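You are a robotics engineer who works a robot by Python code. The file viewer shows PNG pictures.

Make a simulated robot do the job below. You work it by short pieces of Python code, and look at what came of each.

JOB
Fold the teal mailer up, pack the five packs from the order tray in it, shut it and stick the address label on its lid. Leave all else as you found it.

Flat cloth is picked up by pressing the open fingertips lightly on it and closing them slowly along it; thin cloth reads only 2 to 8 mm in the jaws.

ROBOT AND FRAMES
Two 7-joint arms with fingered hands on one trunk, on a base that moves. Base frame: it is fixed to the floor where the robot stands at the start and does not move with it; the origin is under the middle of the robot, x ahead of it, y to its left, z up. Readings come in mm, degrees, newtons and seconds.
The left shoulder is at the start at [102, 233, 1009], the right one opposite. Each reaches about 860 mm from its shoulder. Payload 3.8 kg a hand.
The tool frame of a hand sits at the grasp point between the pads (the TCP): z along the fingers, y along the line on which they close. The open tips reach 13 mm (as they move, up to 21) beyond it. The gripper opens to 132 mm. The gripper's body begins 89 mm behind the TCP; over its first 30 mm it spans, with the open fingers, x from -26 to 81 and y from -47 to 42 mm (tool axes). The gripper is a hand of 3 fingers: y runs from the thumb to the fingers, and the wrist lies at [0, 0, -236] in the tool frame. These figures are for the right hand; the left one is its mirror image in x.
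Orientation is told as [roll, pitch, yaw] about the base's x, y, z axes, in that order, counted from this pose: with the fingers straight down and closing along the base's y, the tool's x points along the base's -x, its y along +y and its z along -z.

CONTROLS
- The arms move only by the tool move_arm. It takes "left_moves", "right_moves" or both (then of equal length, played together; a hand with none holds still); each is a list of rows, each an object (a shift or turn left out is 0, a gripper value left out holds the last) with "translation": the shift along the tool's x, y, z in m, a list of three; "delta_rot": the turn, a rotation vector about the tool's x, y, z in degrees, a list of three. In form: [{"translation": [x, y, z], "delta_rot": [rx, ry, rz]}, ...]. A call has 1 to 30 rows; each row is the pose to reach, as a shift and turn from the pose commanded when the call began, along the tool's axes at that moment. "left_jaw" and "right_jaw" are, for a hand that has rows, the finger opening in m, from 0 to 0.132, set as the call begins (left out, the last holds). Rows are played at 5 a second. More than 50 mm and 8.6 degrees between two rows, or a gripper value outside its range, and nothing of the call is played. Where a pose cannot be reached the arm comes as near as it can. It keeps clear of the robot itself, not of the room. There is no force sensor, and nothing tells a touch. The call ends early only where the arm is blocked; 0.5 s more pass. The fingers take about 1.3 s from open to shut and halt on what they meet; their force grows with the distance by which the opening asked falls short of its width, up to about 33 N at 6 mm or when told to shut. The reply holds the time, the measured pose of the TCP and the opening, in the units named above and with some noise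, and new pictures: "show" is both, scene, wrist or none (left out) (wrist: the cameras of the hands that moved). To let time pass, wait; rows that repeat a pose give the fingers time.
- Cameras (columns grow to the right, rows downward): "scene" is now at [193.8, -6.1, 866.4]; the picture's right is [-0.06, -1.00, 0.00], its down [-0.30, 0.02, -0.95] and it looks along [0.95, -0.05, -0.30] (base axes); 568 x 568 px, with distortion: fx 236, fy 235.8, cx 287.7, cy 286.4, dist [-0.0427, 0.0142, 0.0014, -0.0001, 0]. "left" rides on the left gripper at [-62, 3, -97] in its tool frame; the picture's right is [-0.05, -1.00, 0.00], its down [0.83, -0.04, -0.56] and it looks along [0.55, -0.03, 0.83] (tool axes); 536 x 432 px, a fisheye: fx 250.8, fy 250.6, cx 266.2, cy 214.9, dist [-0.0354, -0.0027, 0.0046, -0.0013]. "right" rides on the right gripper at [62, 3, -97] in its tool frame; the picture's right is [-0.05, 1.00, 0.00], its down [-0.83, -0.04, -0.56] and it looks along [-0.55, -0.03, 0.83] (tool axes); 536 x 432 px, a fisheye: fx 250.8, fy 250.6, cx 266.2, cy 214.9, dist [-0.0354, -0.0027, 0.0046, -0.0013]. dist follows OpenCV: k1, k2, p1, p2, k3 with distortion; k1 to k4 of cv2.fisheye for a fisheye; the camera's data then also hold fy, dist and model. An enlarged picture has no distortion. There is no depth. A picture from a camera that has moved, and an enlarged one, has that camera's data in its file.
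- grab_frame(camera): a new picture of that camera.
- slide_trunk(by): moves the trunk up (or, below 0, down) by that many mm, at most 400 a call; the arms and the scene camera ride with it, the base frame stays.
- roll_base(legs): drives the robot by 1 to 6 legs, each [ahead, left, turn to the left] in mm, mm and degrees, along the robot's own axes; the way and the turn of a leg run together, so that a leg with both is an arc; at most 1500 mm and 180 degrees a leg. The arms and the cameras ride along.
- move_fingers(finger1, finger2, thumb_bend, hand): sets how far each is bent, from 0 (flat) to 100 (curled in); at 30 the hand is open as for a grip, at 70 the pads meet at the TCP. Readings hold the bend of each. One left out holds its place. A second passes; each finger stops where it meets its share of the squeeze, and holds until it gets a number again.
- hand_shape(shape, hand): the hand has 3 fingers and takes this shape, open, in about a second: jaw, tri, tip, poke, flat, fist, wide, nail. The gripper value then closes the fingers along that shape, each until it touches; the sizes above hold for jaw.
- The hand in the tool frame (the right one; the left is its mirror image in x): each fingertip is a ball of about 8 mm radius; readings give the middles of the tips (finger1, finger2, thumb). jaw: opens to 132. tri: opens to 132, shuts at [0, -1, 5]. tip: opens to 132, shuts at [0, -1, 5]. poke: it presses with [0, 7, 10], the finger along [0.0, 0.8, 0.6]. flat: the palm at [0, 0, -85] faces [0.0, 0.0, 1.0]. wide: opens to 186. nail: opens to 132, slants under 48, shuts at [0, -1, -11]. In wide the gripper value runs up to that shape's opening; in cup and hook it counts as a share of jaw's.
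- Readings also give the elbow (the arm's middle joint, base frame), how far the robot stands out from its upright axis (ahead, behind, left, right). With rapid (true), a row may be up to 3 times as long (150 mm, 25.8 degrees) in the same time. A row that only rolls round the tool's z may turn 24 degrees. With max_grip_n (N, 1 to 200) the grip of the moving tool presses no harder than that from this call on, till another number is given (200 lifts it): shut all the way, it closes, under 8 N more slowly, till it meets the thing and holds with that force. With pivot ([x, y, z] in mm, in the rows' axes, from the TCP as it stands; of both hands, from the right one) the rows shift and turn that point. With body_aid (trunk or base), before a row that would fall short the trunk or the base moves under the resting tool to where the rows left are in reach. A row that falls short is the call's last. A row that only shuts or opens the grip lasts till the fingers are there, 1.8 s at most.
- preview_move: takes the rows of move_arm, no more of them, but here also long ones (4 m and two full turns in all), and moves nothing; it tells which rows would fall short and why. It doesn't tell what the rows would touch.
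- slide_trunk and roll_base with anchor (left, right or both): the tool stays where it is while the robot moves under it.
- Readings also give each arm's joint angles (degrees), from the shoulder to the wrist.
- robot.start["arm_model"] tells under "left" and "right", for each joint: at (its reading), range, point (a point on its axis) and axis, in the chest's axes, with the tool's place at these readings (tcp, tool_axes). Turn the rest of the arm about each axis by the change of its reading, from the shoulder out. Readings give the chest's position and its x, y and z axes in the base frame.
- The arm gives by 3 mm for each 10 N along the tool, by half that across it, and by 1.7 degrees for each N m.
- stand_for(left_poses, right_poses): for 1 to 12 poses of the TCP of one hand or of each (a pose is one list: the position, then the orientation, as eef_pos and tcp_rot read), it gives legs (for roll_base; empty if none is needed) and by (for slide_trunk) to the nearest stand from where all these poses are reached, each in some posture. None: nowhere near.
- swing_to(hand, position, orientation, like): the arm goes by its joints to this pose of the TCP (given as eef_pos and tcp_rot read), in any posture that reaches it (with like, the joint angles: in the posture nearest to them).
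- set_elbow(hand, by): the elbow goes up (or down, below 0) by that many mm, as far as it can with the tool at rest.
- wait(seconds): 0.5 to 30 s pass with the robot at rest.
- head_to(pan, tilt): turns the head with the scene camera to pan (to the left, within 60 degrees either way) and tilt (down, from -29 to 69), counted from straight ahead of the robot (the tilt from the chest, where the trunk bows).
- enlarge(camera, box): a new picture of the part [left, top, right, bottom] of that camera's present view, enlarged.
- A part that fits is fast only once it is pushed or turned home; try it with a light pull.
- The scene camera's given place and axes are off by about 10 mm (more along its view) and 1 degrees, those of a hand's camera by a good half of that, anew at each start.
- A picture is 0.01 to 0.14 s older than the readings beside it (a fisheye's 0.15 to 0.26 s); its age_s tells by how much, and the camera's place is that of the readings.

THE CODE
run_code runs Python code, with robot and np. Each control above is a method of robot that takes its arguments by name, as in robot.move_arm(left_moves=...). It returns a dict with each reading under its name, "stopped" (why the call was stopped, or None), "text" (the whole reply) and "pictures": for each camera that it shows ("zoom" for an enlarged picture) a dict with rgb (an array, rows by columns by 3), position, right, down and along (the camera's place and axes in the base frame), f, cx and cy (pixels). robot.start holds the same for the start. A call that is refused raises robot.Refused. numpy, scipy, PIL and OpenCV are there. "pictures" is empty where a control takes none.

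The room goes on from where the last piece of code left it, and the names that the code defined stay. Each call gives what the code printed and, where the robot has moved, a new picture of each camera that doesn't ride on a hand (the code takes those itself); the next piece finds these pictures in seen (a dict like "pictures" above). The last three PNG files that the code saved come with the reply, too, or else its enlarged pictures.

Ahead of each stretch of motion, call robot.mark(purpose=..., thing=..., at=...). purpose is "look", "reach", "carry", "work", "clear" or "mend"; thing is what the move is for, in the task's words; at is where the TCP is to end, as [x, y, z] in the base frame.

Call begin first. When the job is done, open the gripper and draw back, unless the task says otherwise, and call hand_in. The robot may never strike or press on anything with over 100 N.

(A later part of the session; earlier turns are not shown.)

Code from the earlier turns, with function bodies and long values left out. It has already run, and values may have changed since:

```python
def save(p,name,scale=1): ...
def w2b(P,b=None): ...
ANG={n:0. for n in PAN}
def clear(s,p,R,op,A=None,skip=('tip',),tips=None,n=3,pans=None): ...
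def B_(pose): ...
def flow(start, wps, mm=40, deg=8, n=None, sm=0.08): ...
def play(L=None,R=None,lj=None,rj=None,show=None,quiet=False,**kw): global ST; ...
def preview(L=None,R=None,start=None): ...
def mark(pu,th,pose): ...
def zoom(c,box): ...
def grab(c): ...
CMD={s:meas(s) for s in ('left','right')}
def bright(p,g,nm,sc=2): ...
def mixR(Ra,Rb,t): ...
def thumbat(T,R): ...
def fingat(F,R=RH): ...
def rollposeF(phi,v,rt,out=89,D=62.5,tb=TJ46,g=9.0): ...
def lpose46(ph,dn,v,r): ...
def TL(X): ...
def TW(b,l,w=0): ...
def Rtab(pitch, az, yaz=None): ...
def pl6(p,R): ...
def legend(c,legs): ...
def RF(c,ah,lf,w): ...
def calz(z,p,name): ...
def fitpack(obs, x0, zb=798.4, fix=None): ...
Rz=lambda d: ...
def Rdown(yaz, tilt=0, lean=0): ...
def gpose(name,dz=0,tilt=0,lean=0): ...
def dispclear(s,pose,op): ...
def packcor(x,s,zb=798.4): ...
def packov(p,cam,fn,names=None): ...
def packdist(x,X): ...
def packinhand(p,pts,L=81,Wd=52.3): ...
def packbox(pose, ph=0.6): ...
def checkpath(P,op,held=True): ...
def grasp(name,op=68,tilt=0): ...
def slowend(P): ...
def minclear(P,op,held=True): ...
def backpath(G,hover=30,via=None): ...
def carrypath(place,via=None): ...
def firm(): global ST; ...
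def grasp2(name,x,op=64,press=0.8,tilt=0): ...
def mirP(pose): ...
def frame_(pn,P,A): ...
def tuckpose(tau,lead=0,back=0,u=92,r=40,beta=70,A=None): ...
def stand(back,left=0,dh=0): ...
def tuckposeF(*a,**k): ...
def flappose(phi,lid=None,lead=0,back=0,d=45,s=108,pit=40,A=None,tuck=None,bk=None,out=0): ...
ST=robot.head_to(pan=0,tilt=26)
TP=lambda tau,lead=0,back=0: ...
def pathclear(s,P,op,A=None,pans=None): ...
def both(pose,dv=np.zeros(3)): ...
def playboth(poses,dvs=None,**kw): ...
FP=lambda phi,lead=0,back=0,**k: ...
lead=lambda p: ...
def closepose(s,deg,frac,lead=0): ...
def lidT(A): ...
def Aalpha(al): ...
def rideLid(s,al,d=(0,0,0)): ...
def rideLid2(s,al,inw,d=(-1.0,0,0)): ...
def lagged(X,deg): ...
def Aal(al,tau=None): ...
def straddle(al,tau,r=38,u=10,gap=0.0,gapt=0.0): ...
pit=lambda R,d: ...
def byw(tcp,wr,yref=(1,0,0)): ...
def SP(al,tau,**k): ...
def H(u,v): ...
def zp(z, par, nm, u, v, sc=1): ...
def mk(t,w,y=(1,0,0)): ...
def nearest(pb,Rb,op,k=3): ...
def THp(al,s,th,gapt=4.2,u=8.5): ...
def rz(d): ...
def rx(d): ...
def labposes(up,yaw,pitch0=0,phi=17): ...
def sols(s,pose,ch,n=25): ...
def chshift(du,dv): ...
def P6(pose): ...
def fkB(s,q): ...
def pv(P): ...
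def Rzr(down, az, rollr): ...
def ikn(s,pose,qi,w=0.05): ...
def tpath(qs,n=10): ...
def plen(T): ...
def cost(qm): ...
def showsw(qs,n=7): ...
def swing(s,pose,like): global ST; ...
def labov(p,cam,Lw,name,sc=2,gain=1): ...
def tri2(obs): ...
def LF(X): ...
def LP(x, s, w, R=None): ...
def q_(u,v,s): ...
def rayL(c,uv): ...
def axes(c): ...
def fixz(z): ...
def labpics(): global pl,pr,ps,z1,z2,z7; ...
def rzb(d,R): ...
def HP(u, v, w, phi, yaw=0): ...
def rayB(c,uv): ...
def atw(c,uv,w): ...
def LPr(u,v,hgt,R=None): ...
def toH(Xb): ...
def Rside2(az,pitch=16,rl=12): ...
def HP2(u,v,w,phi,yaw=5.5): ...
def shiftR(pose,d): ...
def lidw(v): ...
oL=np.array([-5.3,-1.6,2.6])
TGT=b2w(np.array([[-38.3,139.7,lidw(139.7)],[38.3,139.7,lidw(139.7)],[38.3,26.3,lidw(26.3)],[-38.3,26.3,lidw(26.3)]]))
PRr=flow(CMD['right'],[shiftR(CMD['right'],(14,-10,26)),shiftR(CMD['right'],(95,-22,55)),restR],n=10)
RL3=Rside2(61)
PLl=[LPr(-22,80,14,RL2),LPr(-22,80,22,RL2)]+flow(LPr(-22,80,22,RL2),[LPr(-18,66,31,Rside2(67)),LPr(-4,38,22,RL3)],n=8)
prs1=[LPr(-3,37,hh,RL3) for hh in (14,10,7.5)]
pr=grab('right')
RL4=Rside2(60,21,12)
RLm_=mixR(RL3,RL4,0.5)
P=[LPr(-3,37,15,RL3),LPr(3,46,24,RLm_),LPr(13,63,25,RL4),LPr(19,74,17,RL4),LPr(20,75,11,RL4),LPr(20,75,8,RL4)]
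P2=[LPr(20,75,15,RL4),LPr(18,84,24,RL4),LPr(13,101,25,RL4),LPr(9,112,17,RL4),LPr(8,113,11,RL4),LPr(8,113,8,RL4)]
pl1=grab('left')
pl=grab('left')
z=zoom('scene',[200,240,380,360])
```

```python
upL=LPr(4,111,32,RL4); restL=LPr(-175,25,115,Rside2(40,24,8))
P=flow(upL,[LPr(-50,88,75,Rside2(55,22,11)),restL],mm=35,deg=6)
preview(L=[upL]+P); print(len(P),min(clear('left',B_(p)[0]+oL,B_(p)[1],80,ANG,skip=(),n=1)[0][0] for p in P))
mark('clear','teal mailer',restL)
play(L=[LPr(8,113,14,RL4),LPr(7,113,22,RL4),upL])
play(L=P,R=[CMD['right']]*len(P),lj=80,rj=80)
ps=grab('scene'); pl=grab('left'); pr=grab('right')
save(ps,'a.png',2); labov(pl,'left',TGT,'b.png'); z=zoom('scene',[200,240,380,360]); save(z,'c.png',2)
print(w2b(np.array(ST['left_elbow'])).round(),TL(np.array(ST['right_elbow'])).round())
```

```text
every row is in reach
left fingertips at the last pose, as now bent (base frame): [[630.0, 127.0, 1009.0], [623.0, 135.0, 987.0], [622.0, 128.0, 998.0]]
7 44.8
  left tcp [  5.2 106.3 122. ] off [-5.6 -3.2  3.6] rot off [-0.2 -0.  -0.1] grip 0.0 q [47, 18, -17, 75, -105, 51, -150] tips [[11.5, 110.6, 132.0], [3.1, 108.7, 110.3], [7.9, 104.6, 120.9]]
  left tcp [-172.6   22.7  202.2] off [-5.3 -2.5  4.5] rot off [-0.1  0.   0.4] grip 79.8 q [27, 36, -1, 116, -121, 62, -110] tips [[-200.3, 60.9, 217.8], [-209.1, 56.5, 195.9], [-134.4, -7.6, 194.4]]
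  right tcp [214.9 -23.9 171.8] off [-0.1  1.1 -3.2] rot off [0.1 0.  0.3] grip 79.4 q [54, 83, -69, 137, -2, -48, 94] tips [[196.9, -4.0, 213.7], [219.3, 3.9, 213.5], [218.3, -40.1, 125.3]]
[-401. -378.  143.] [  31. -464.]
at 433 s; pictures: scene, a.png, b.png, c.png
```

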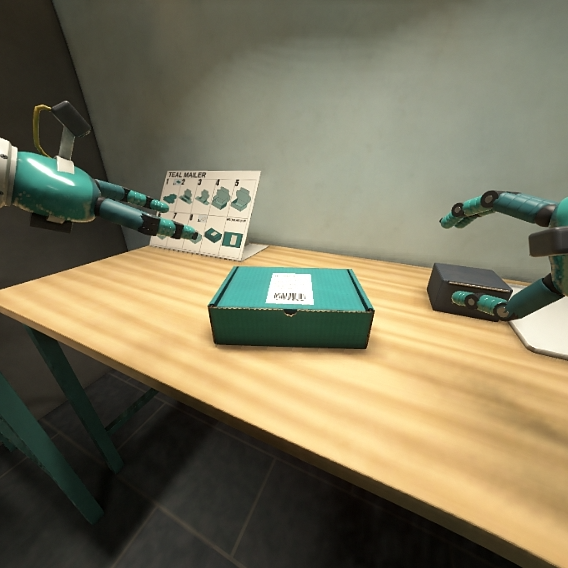

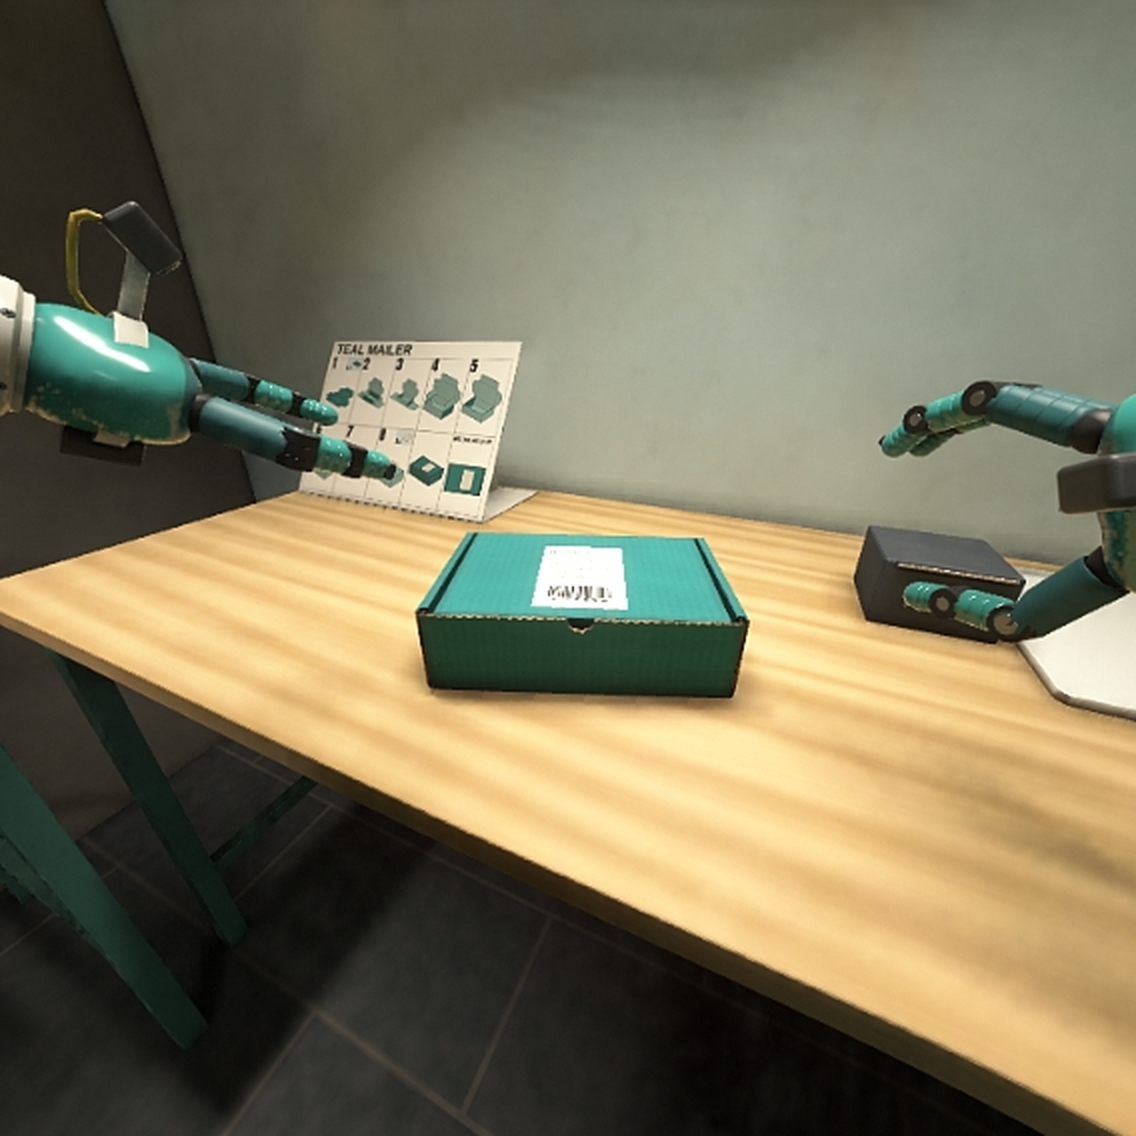

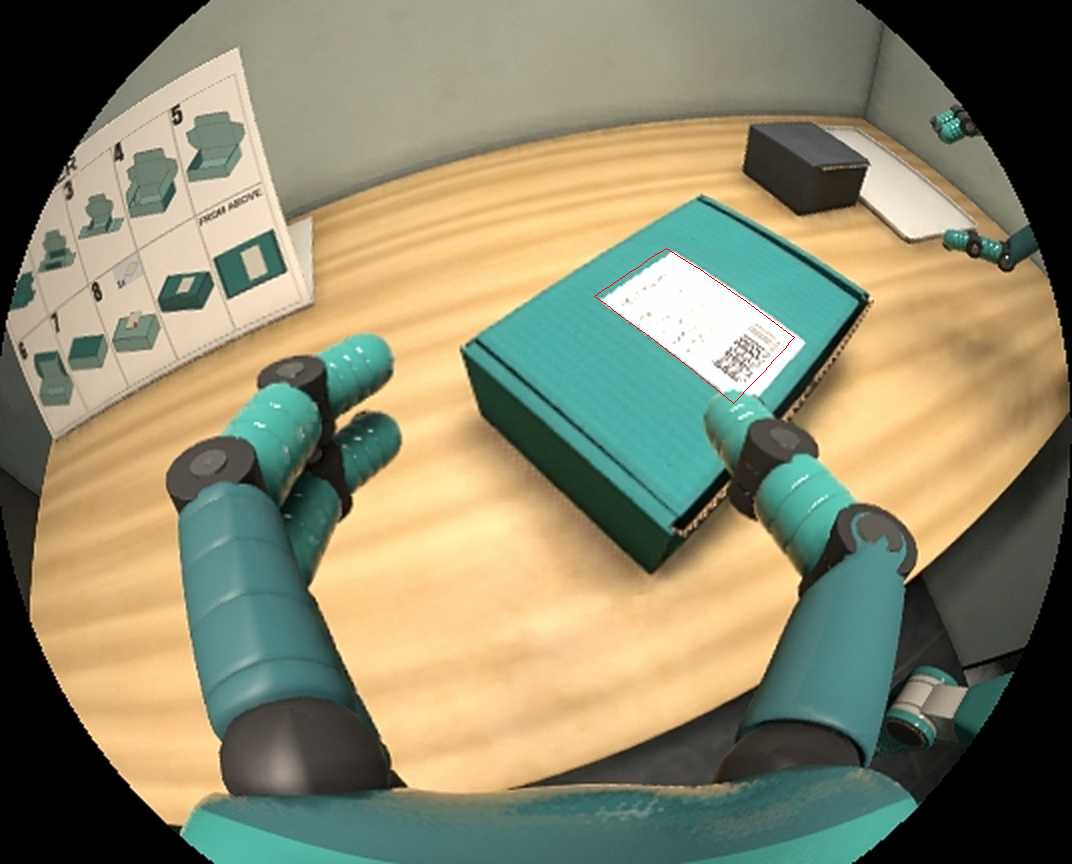

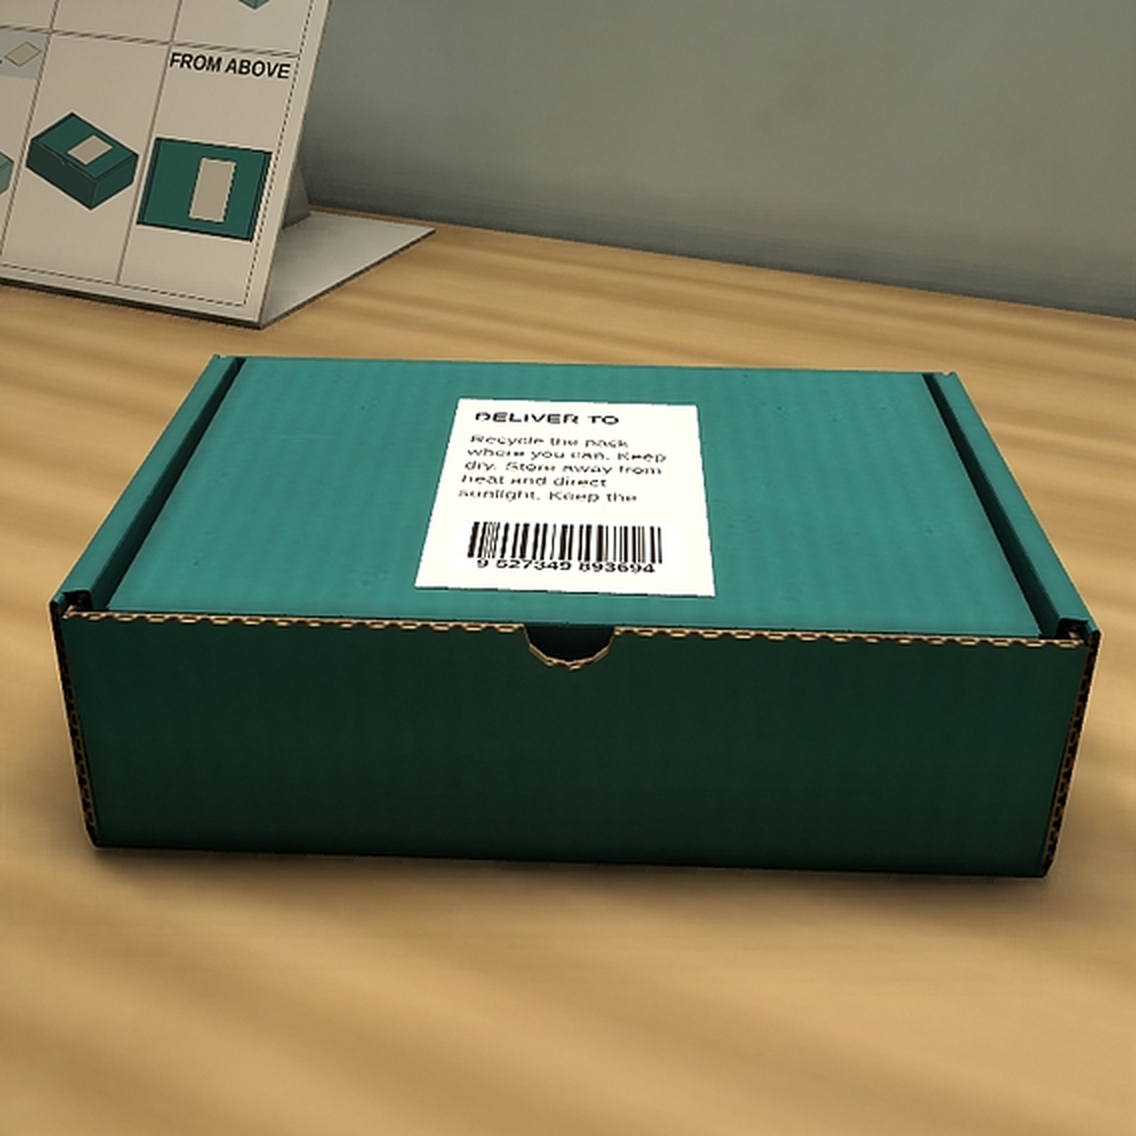

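```python
za=zoom('left',[98,105,152,159]); zb=zoom('scene',[200,220,250,260]); zc=zoom('left',[72,125,112,165])
bright(za,1.3,'a.png',2); bright(zb,1.3,'b.png',2); bright(zc,1.3,'c.png',2)
```

```text
at 433 s; pictures: a.png, b.png, c.png
```

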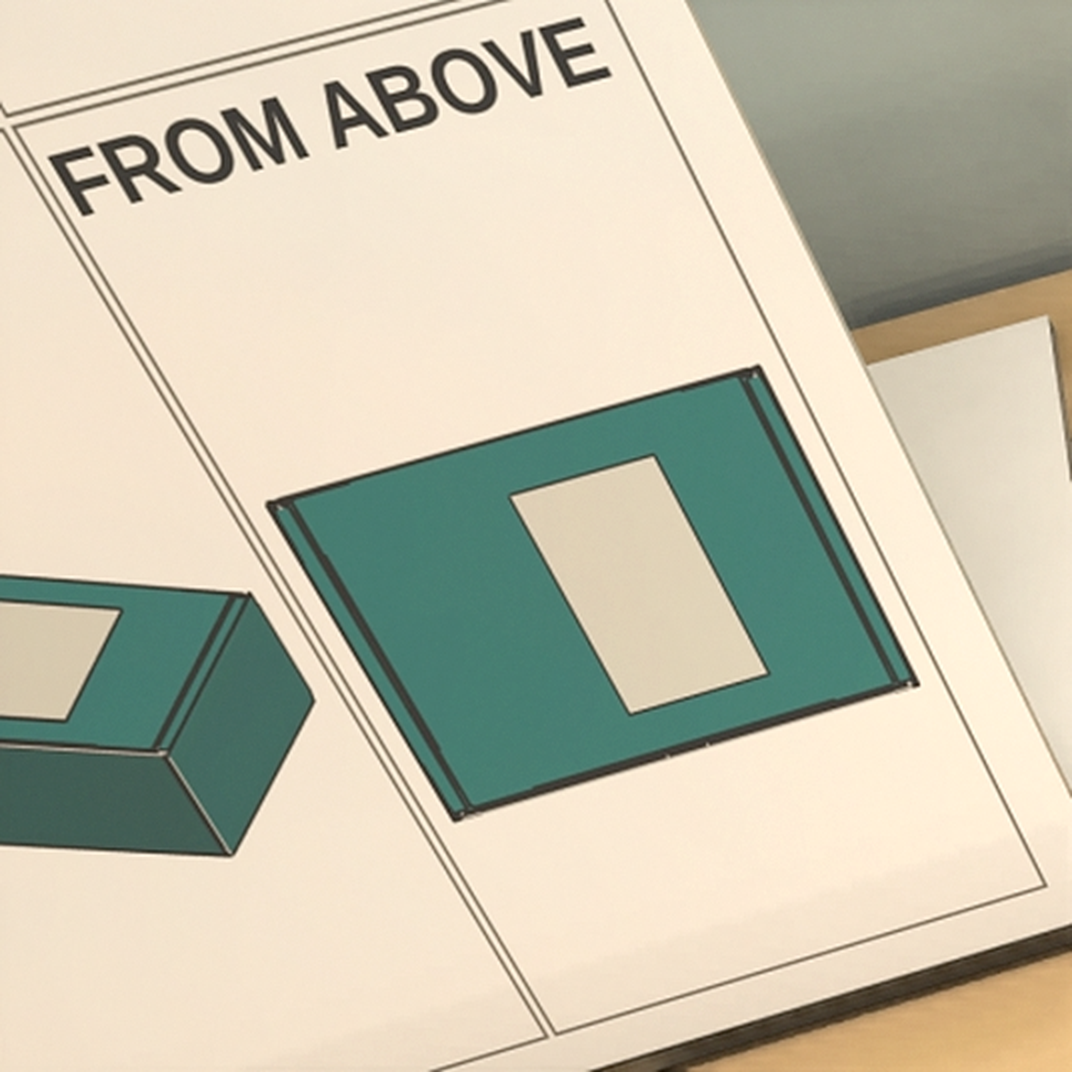

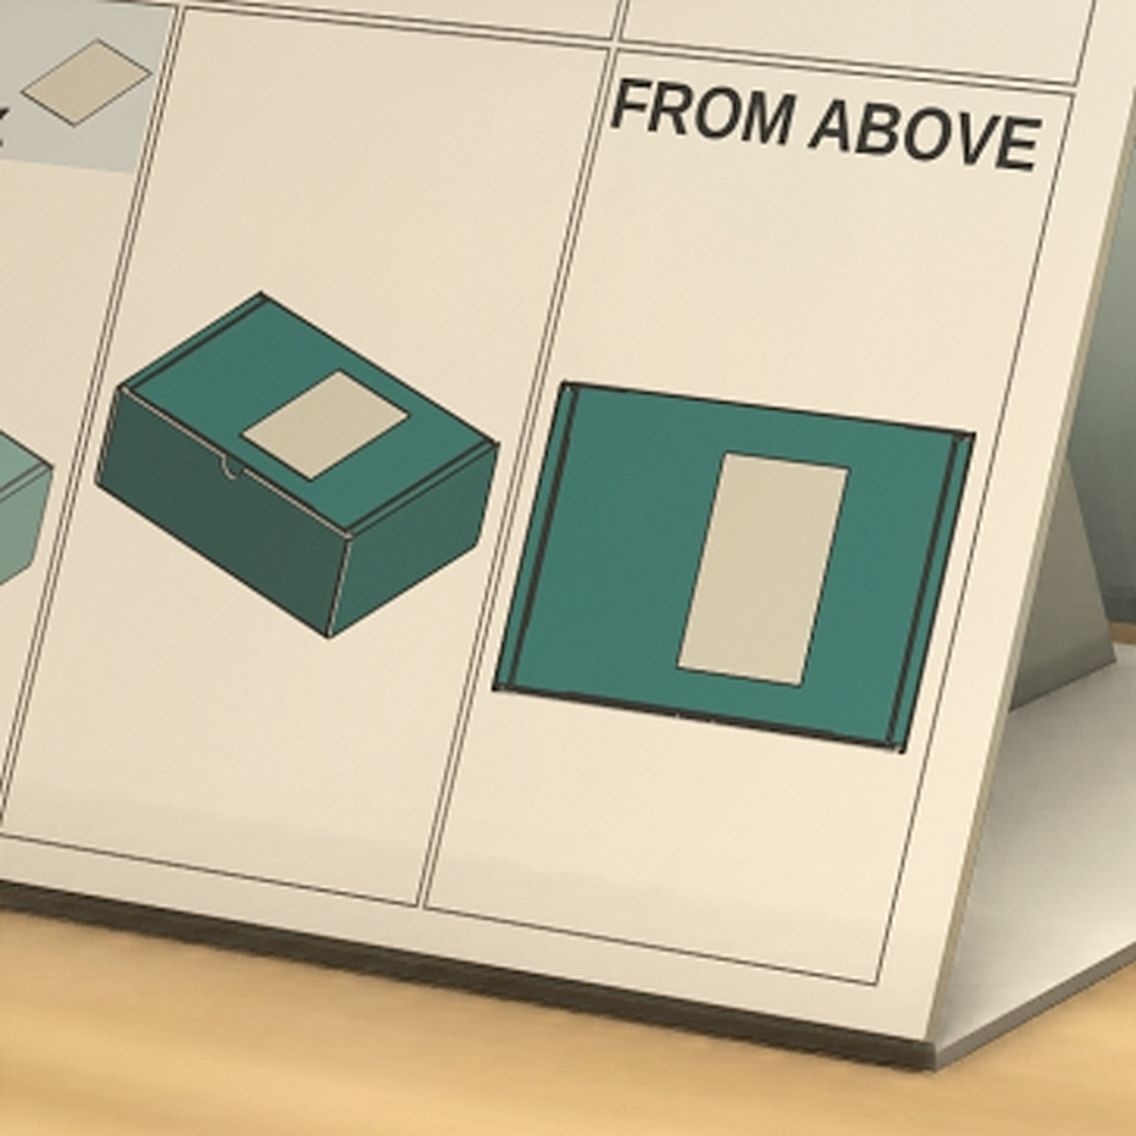

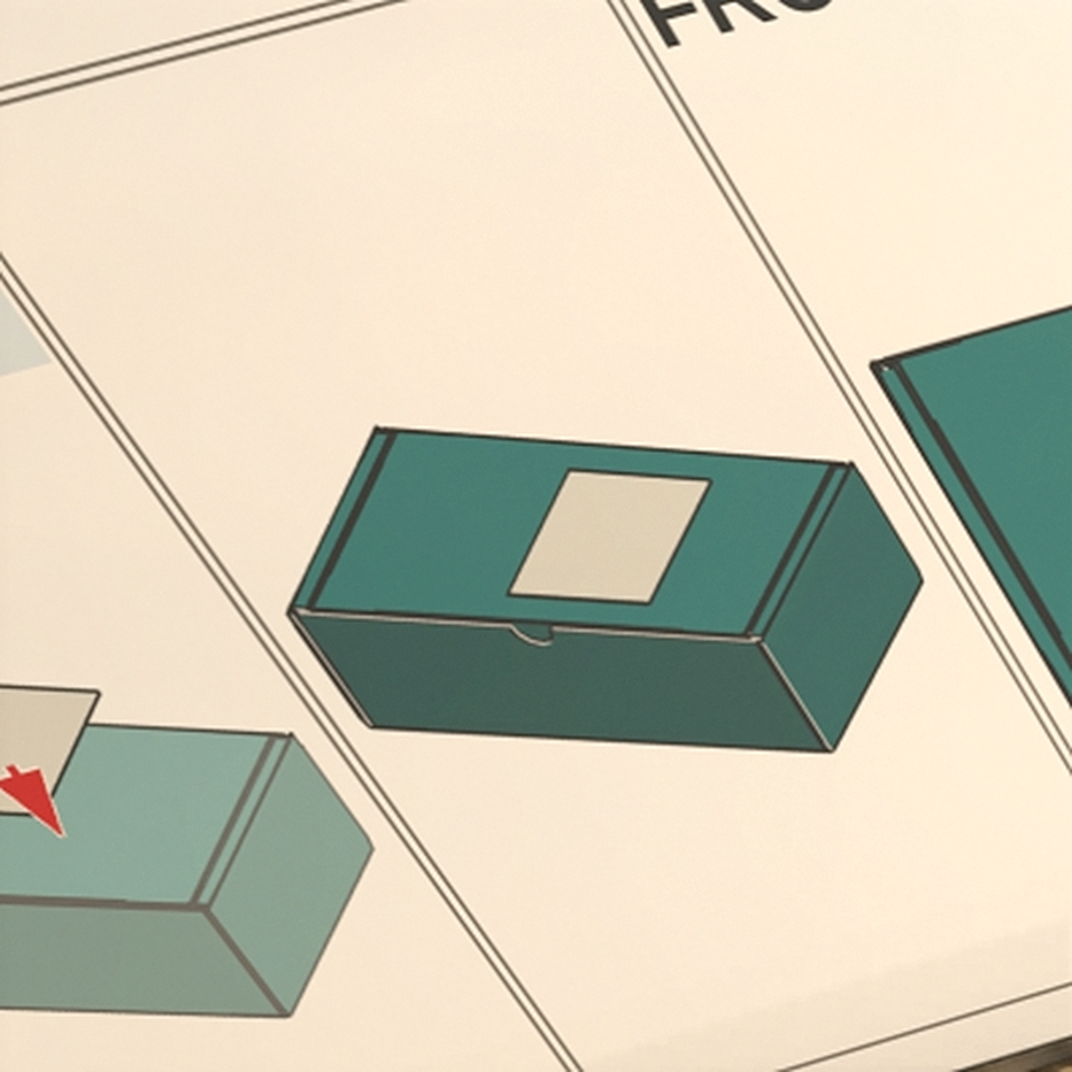

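```python
import cv2
Hm=cv2.getPerspectiveTransform(np.float32([[268,503],[759,366],[918,685],[456,821]]),np.float32([[-128,165],[128,165],[128,-2],[-128,-2]]))
c=cv2.perspectiveTransform(np.float32([[[510,496],[654,454],[769,673],[632,715]]]),Hm)[0]; print('card',c.round(1),c.mean(0).round(1))
Hm=cv2.getPerspectiveTransform(np.float32([[246,358],[923,374],[1041,633],[108,608]]),np.float32([[-115.5,164.5],[115.5,164.5],[115.5,2],[-115.5,2]]))
c=cv2.perspectiveTransform(np.float32([[[459,398],[697,405],[715,596],[414,587]]]),Hm)[0]; print('real',c.round(1),c.mean(0).round(1))
za=zoom('left',[290,115,410,215]); bright(za,1.0,'a.png',2)
zb=zoom('left',[222,90,445,295]); bright(zb,1.3,'b.png',2)
pr=grab('right'); zc=zoom('right',[105,0,275,110]); bright(zc,1.3,'c.png',2)
```

```text
card [[-18.2 138.7]
 [ 58.3 139.3]
 [ 58.5  24.5]
 [-17.5  23.6]] [20.3 81.5]
real [[-39.8 135.2]
 [ 37.4 134.2]
 [ 36.2  15.5]
 [-40.8  16. ]] [-1.8 75.2]
at 433 s; pictures: a.png, b.png, c.png
```

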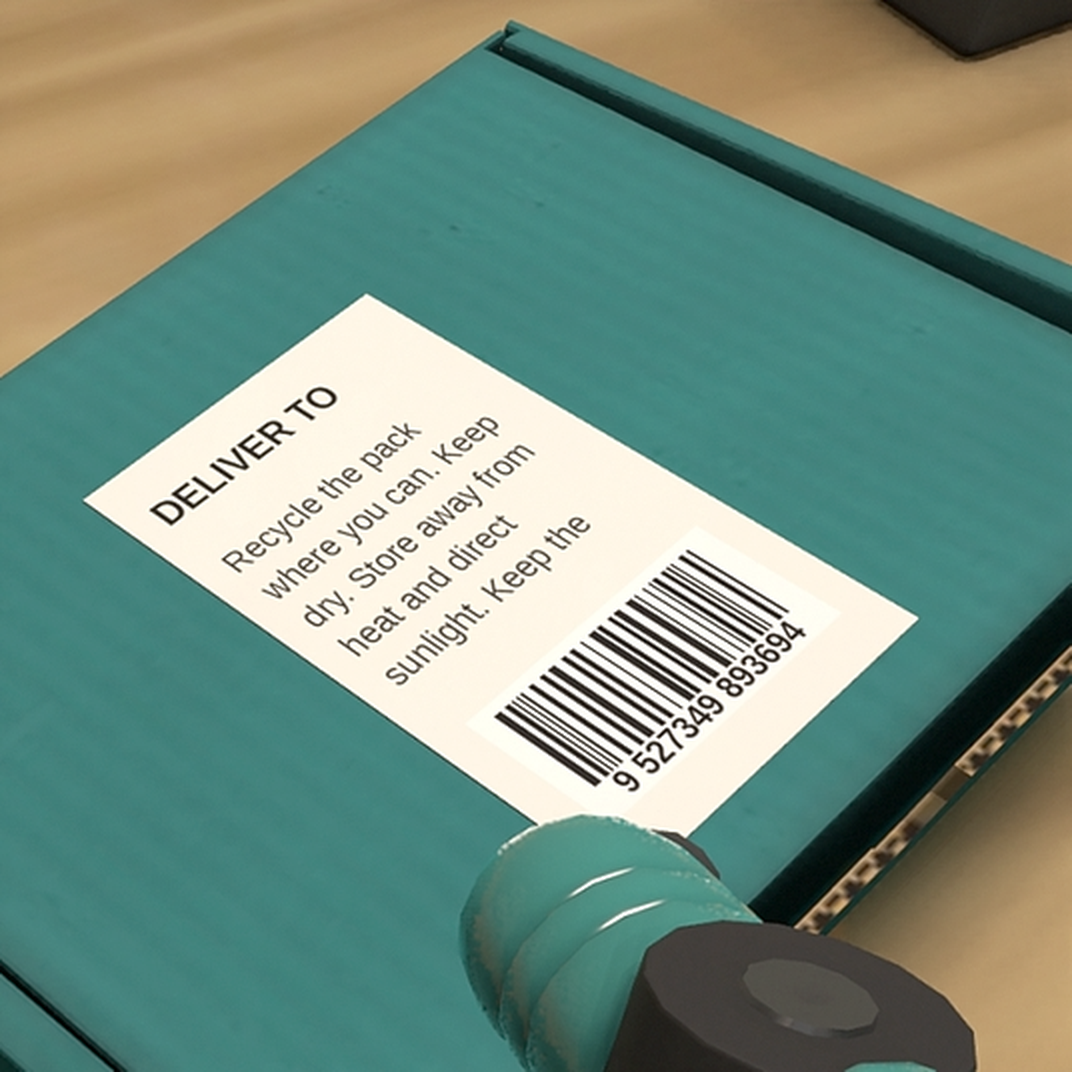

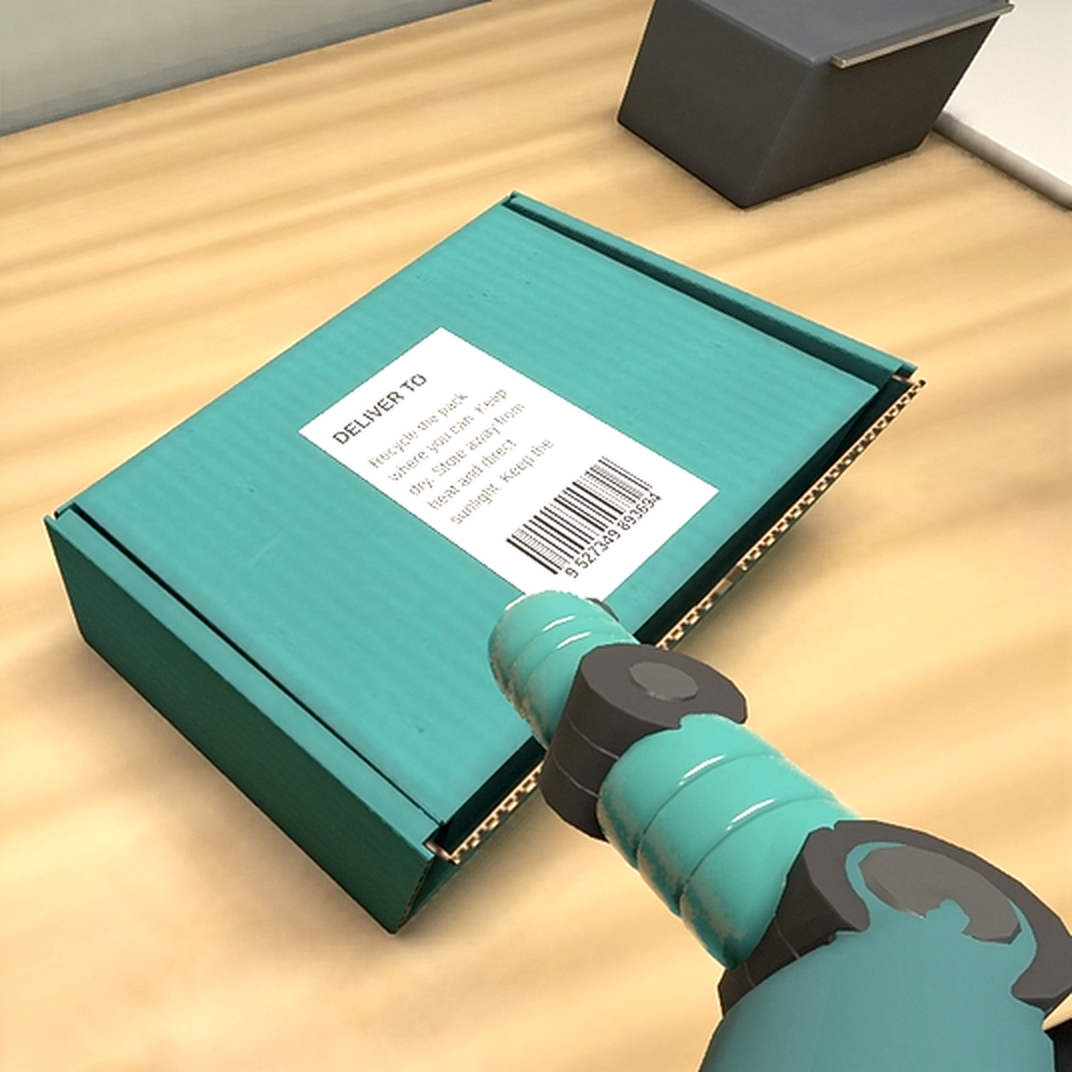

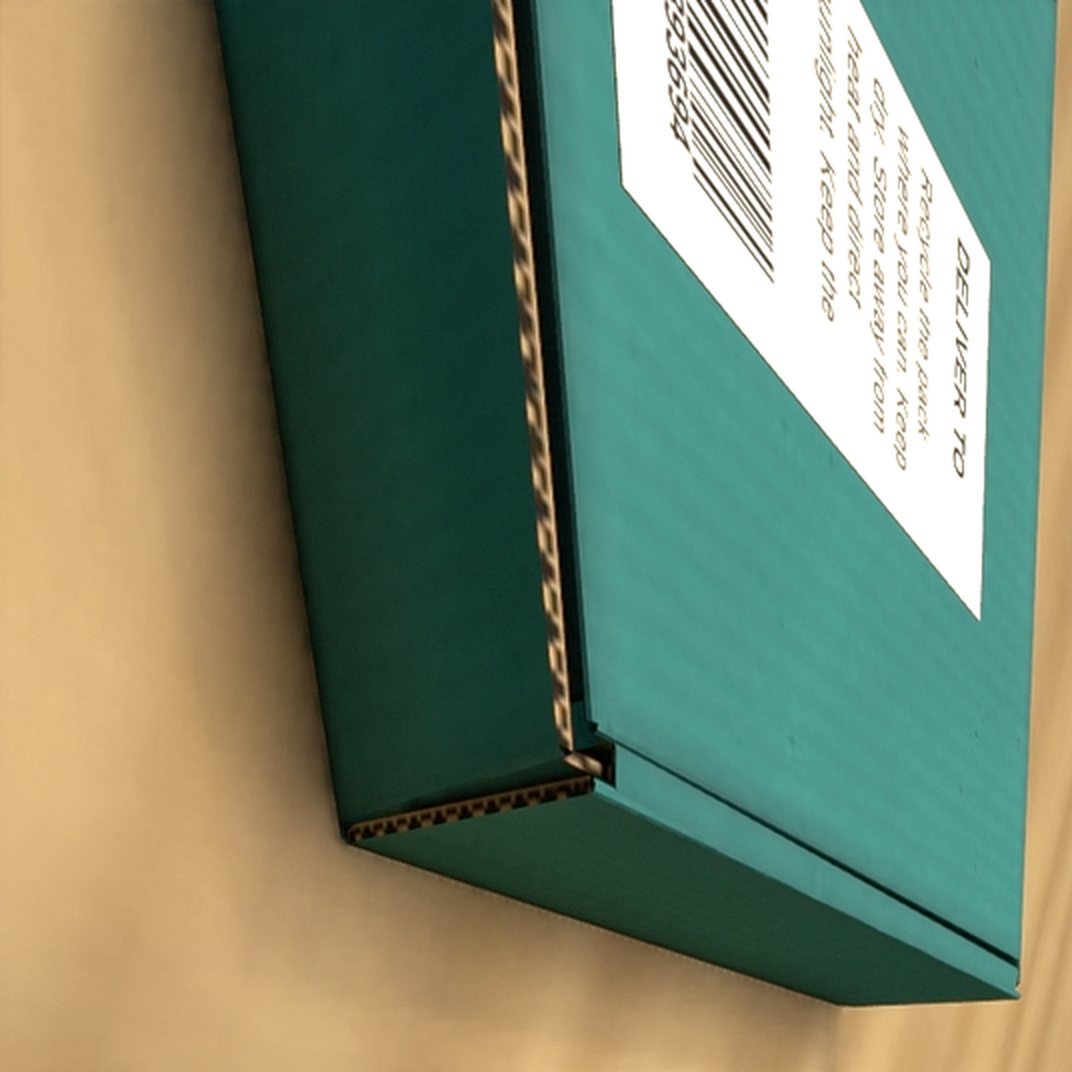

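```python
from PIL import Image
r = robot.grab_frame(camera="scene")
p = r["pictures"]["scene"]
Image.fromarray(np.asarray(p["rgb"]).astype("uint8")).resize((1136,1136), Image.LANCZOS).save("final_scene.png")
print(r["text"][:1500])
```

```text
taken
at 433 s; pictures: final_scene.png
```

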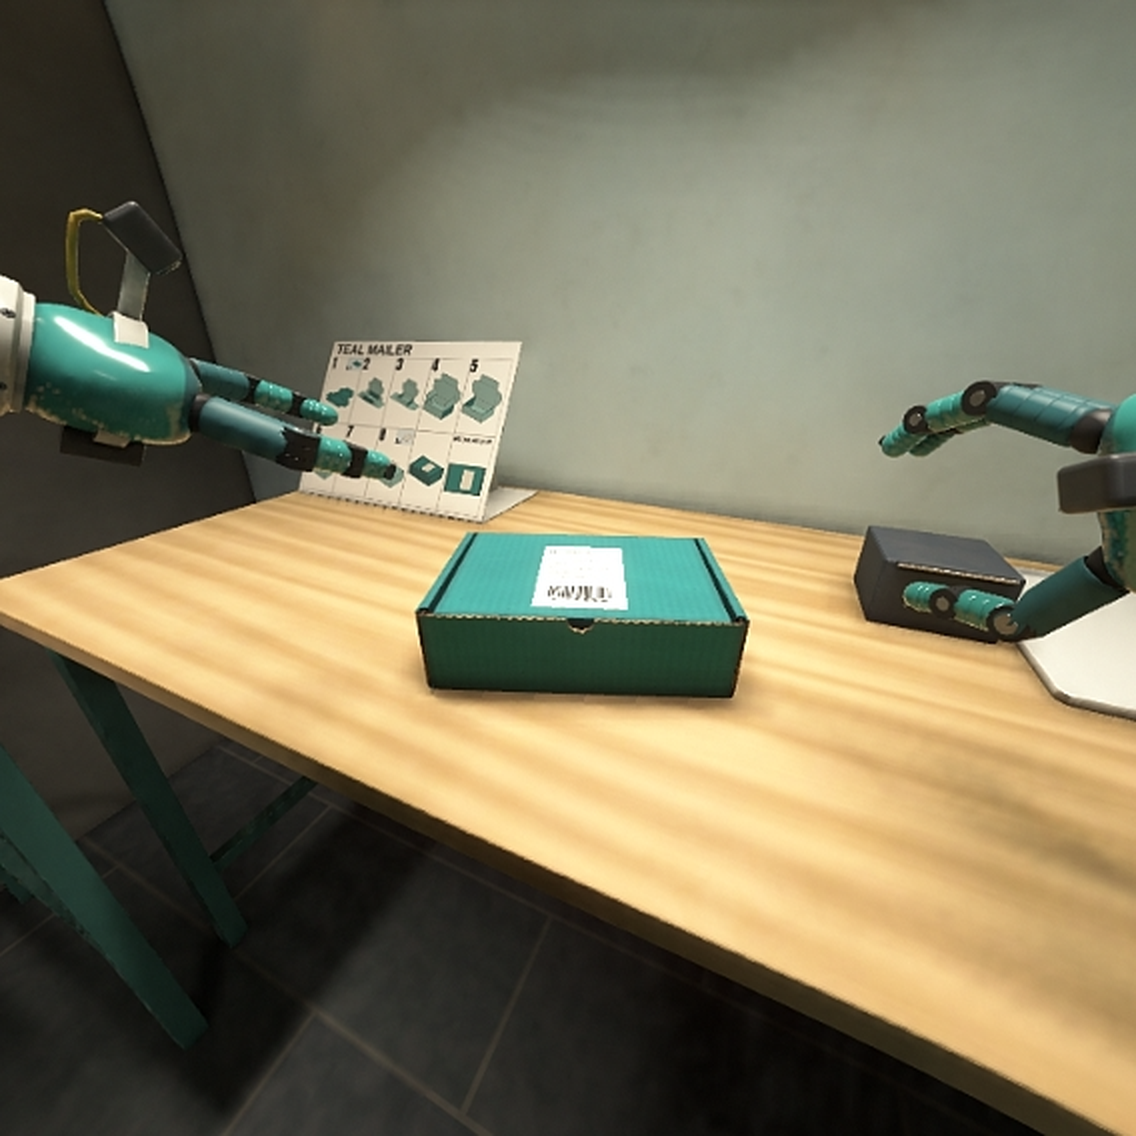

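Request:
hand_in()

```text
Handed in.
```

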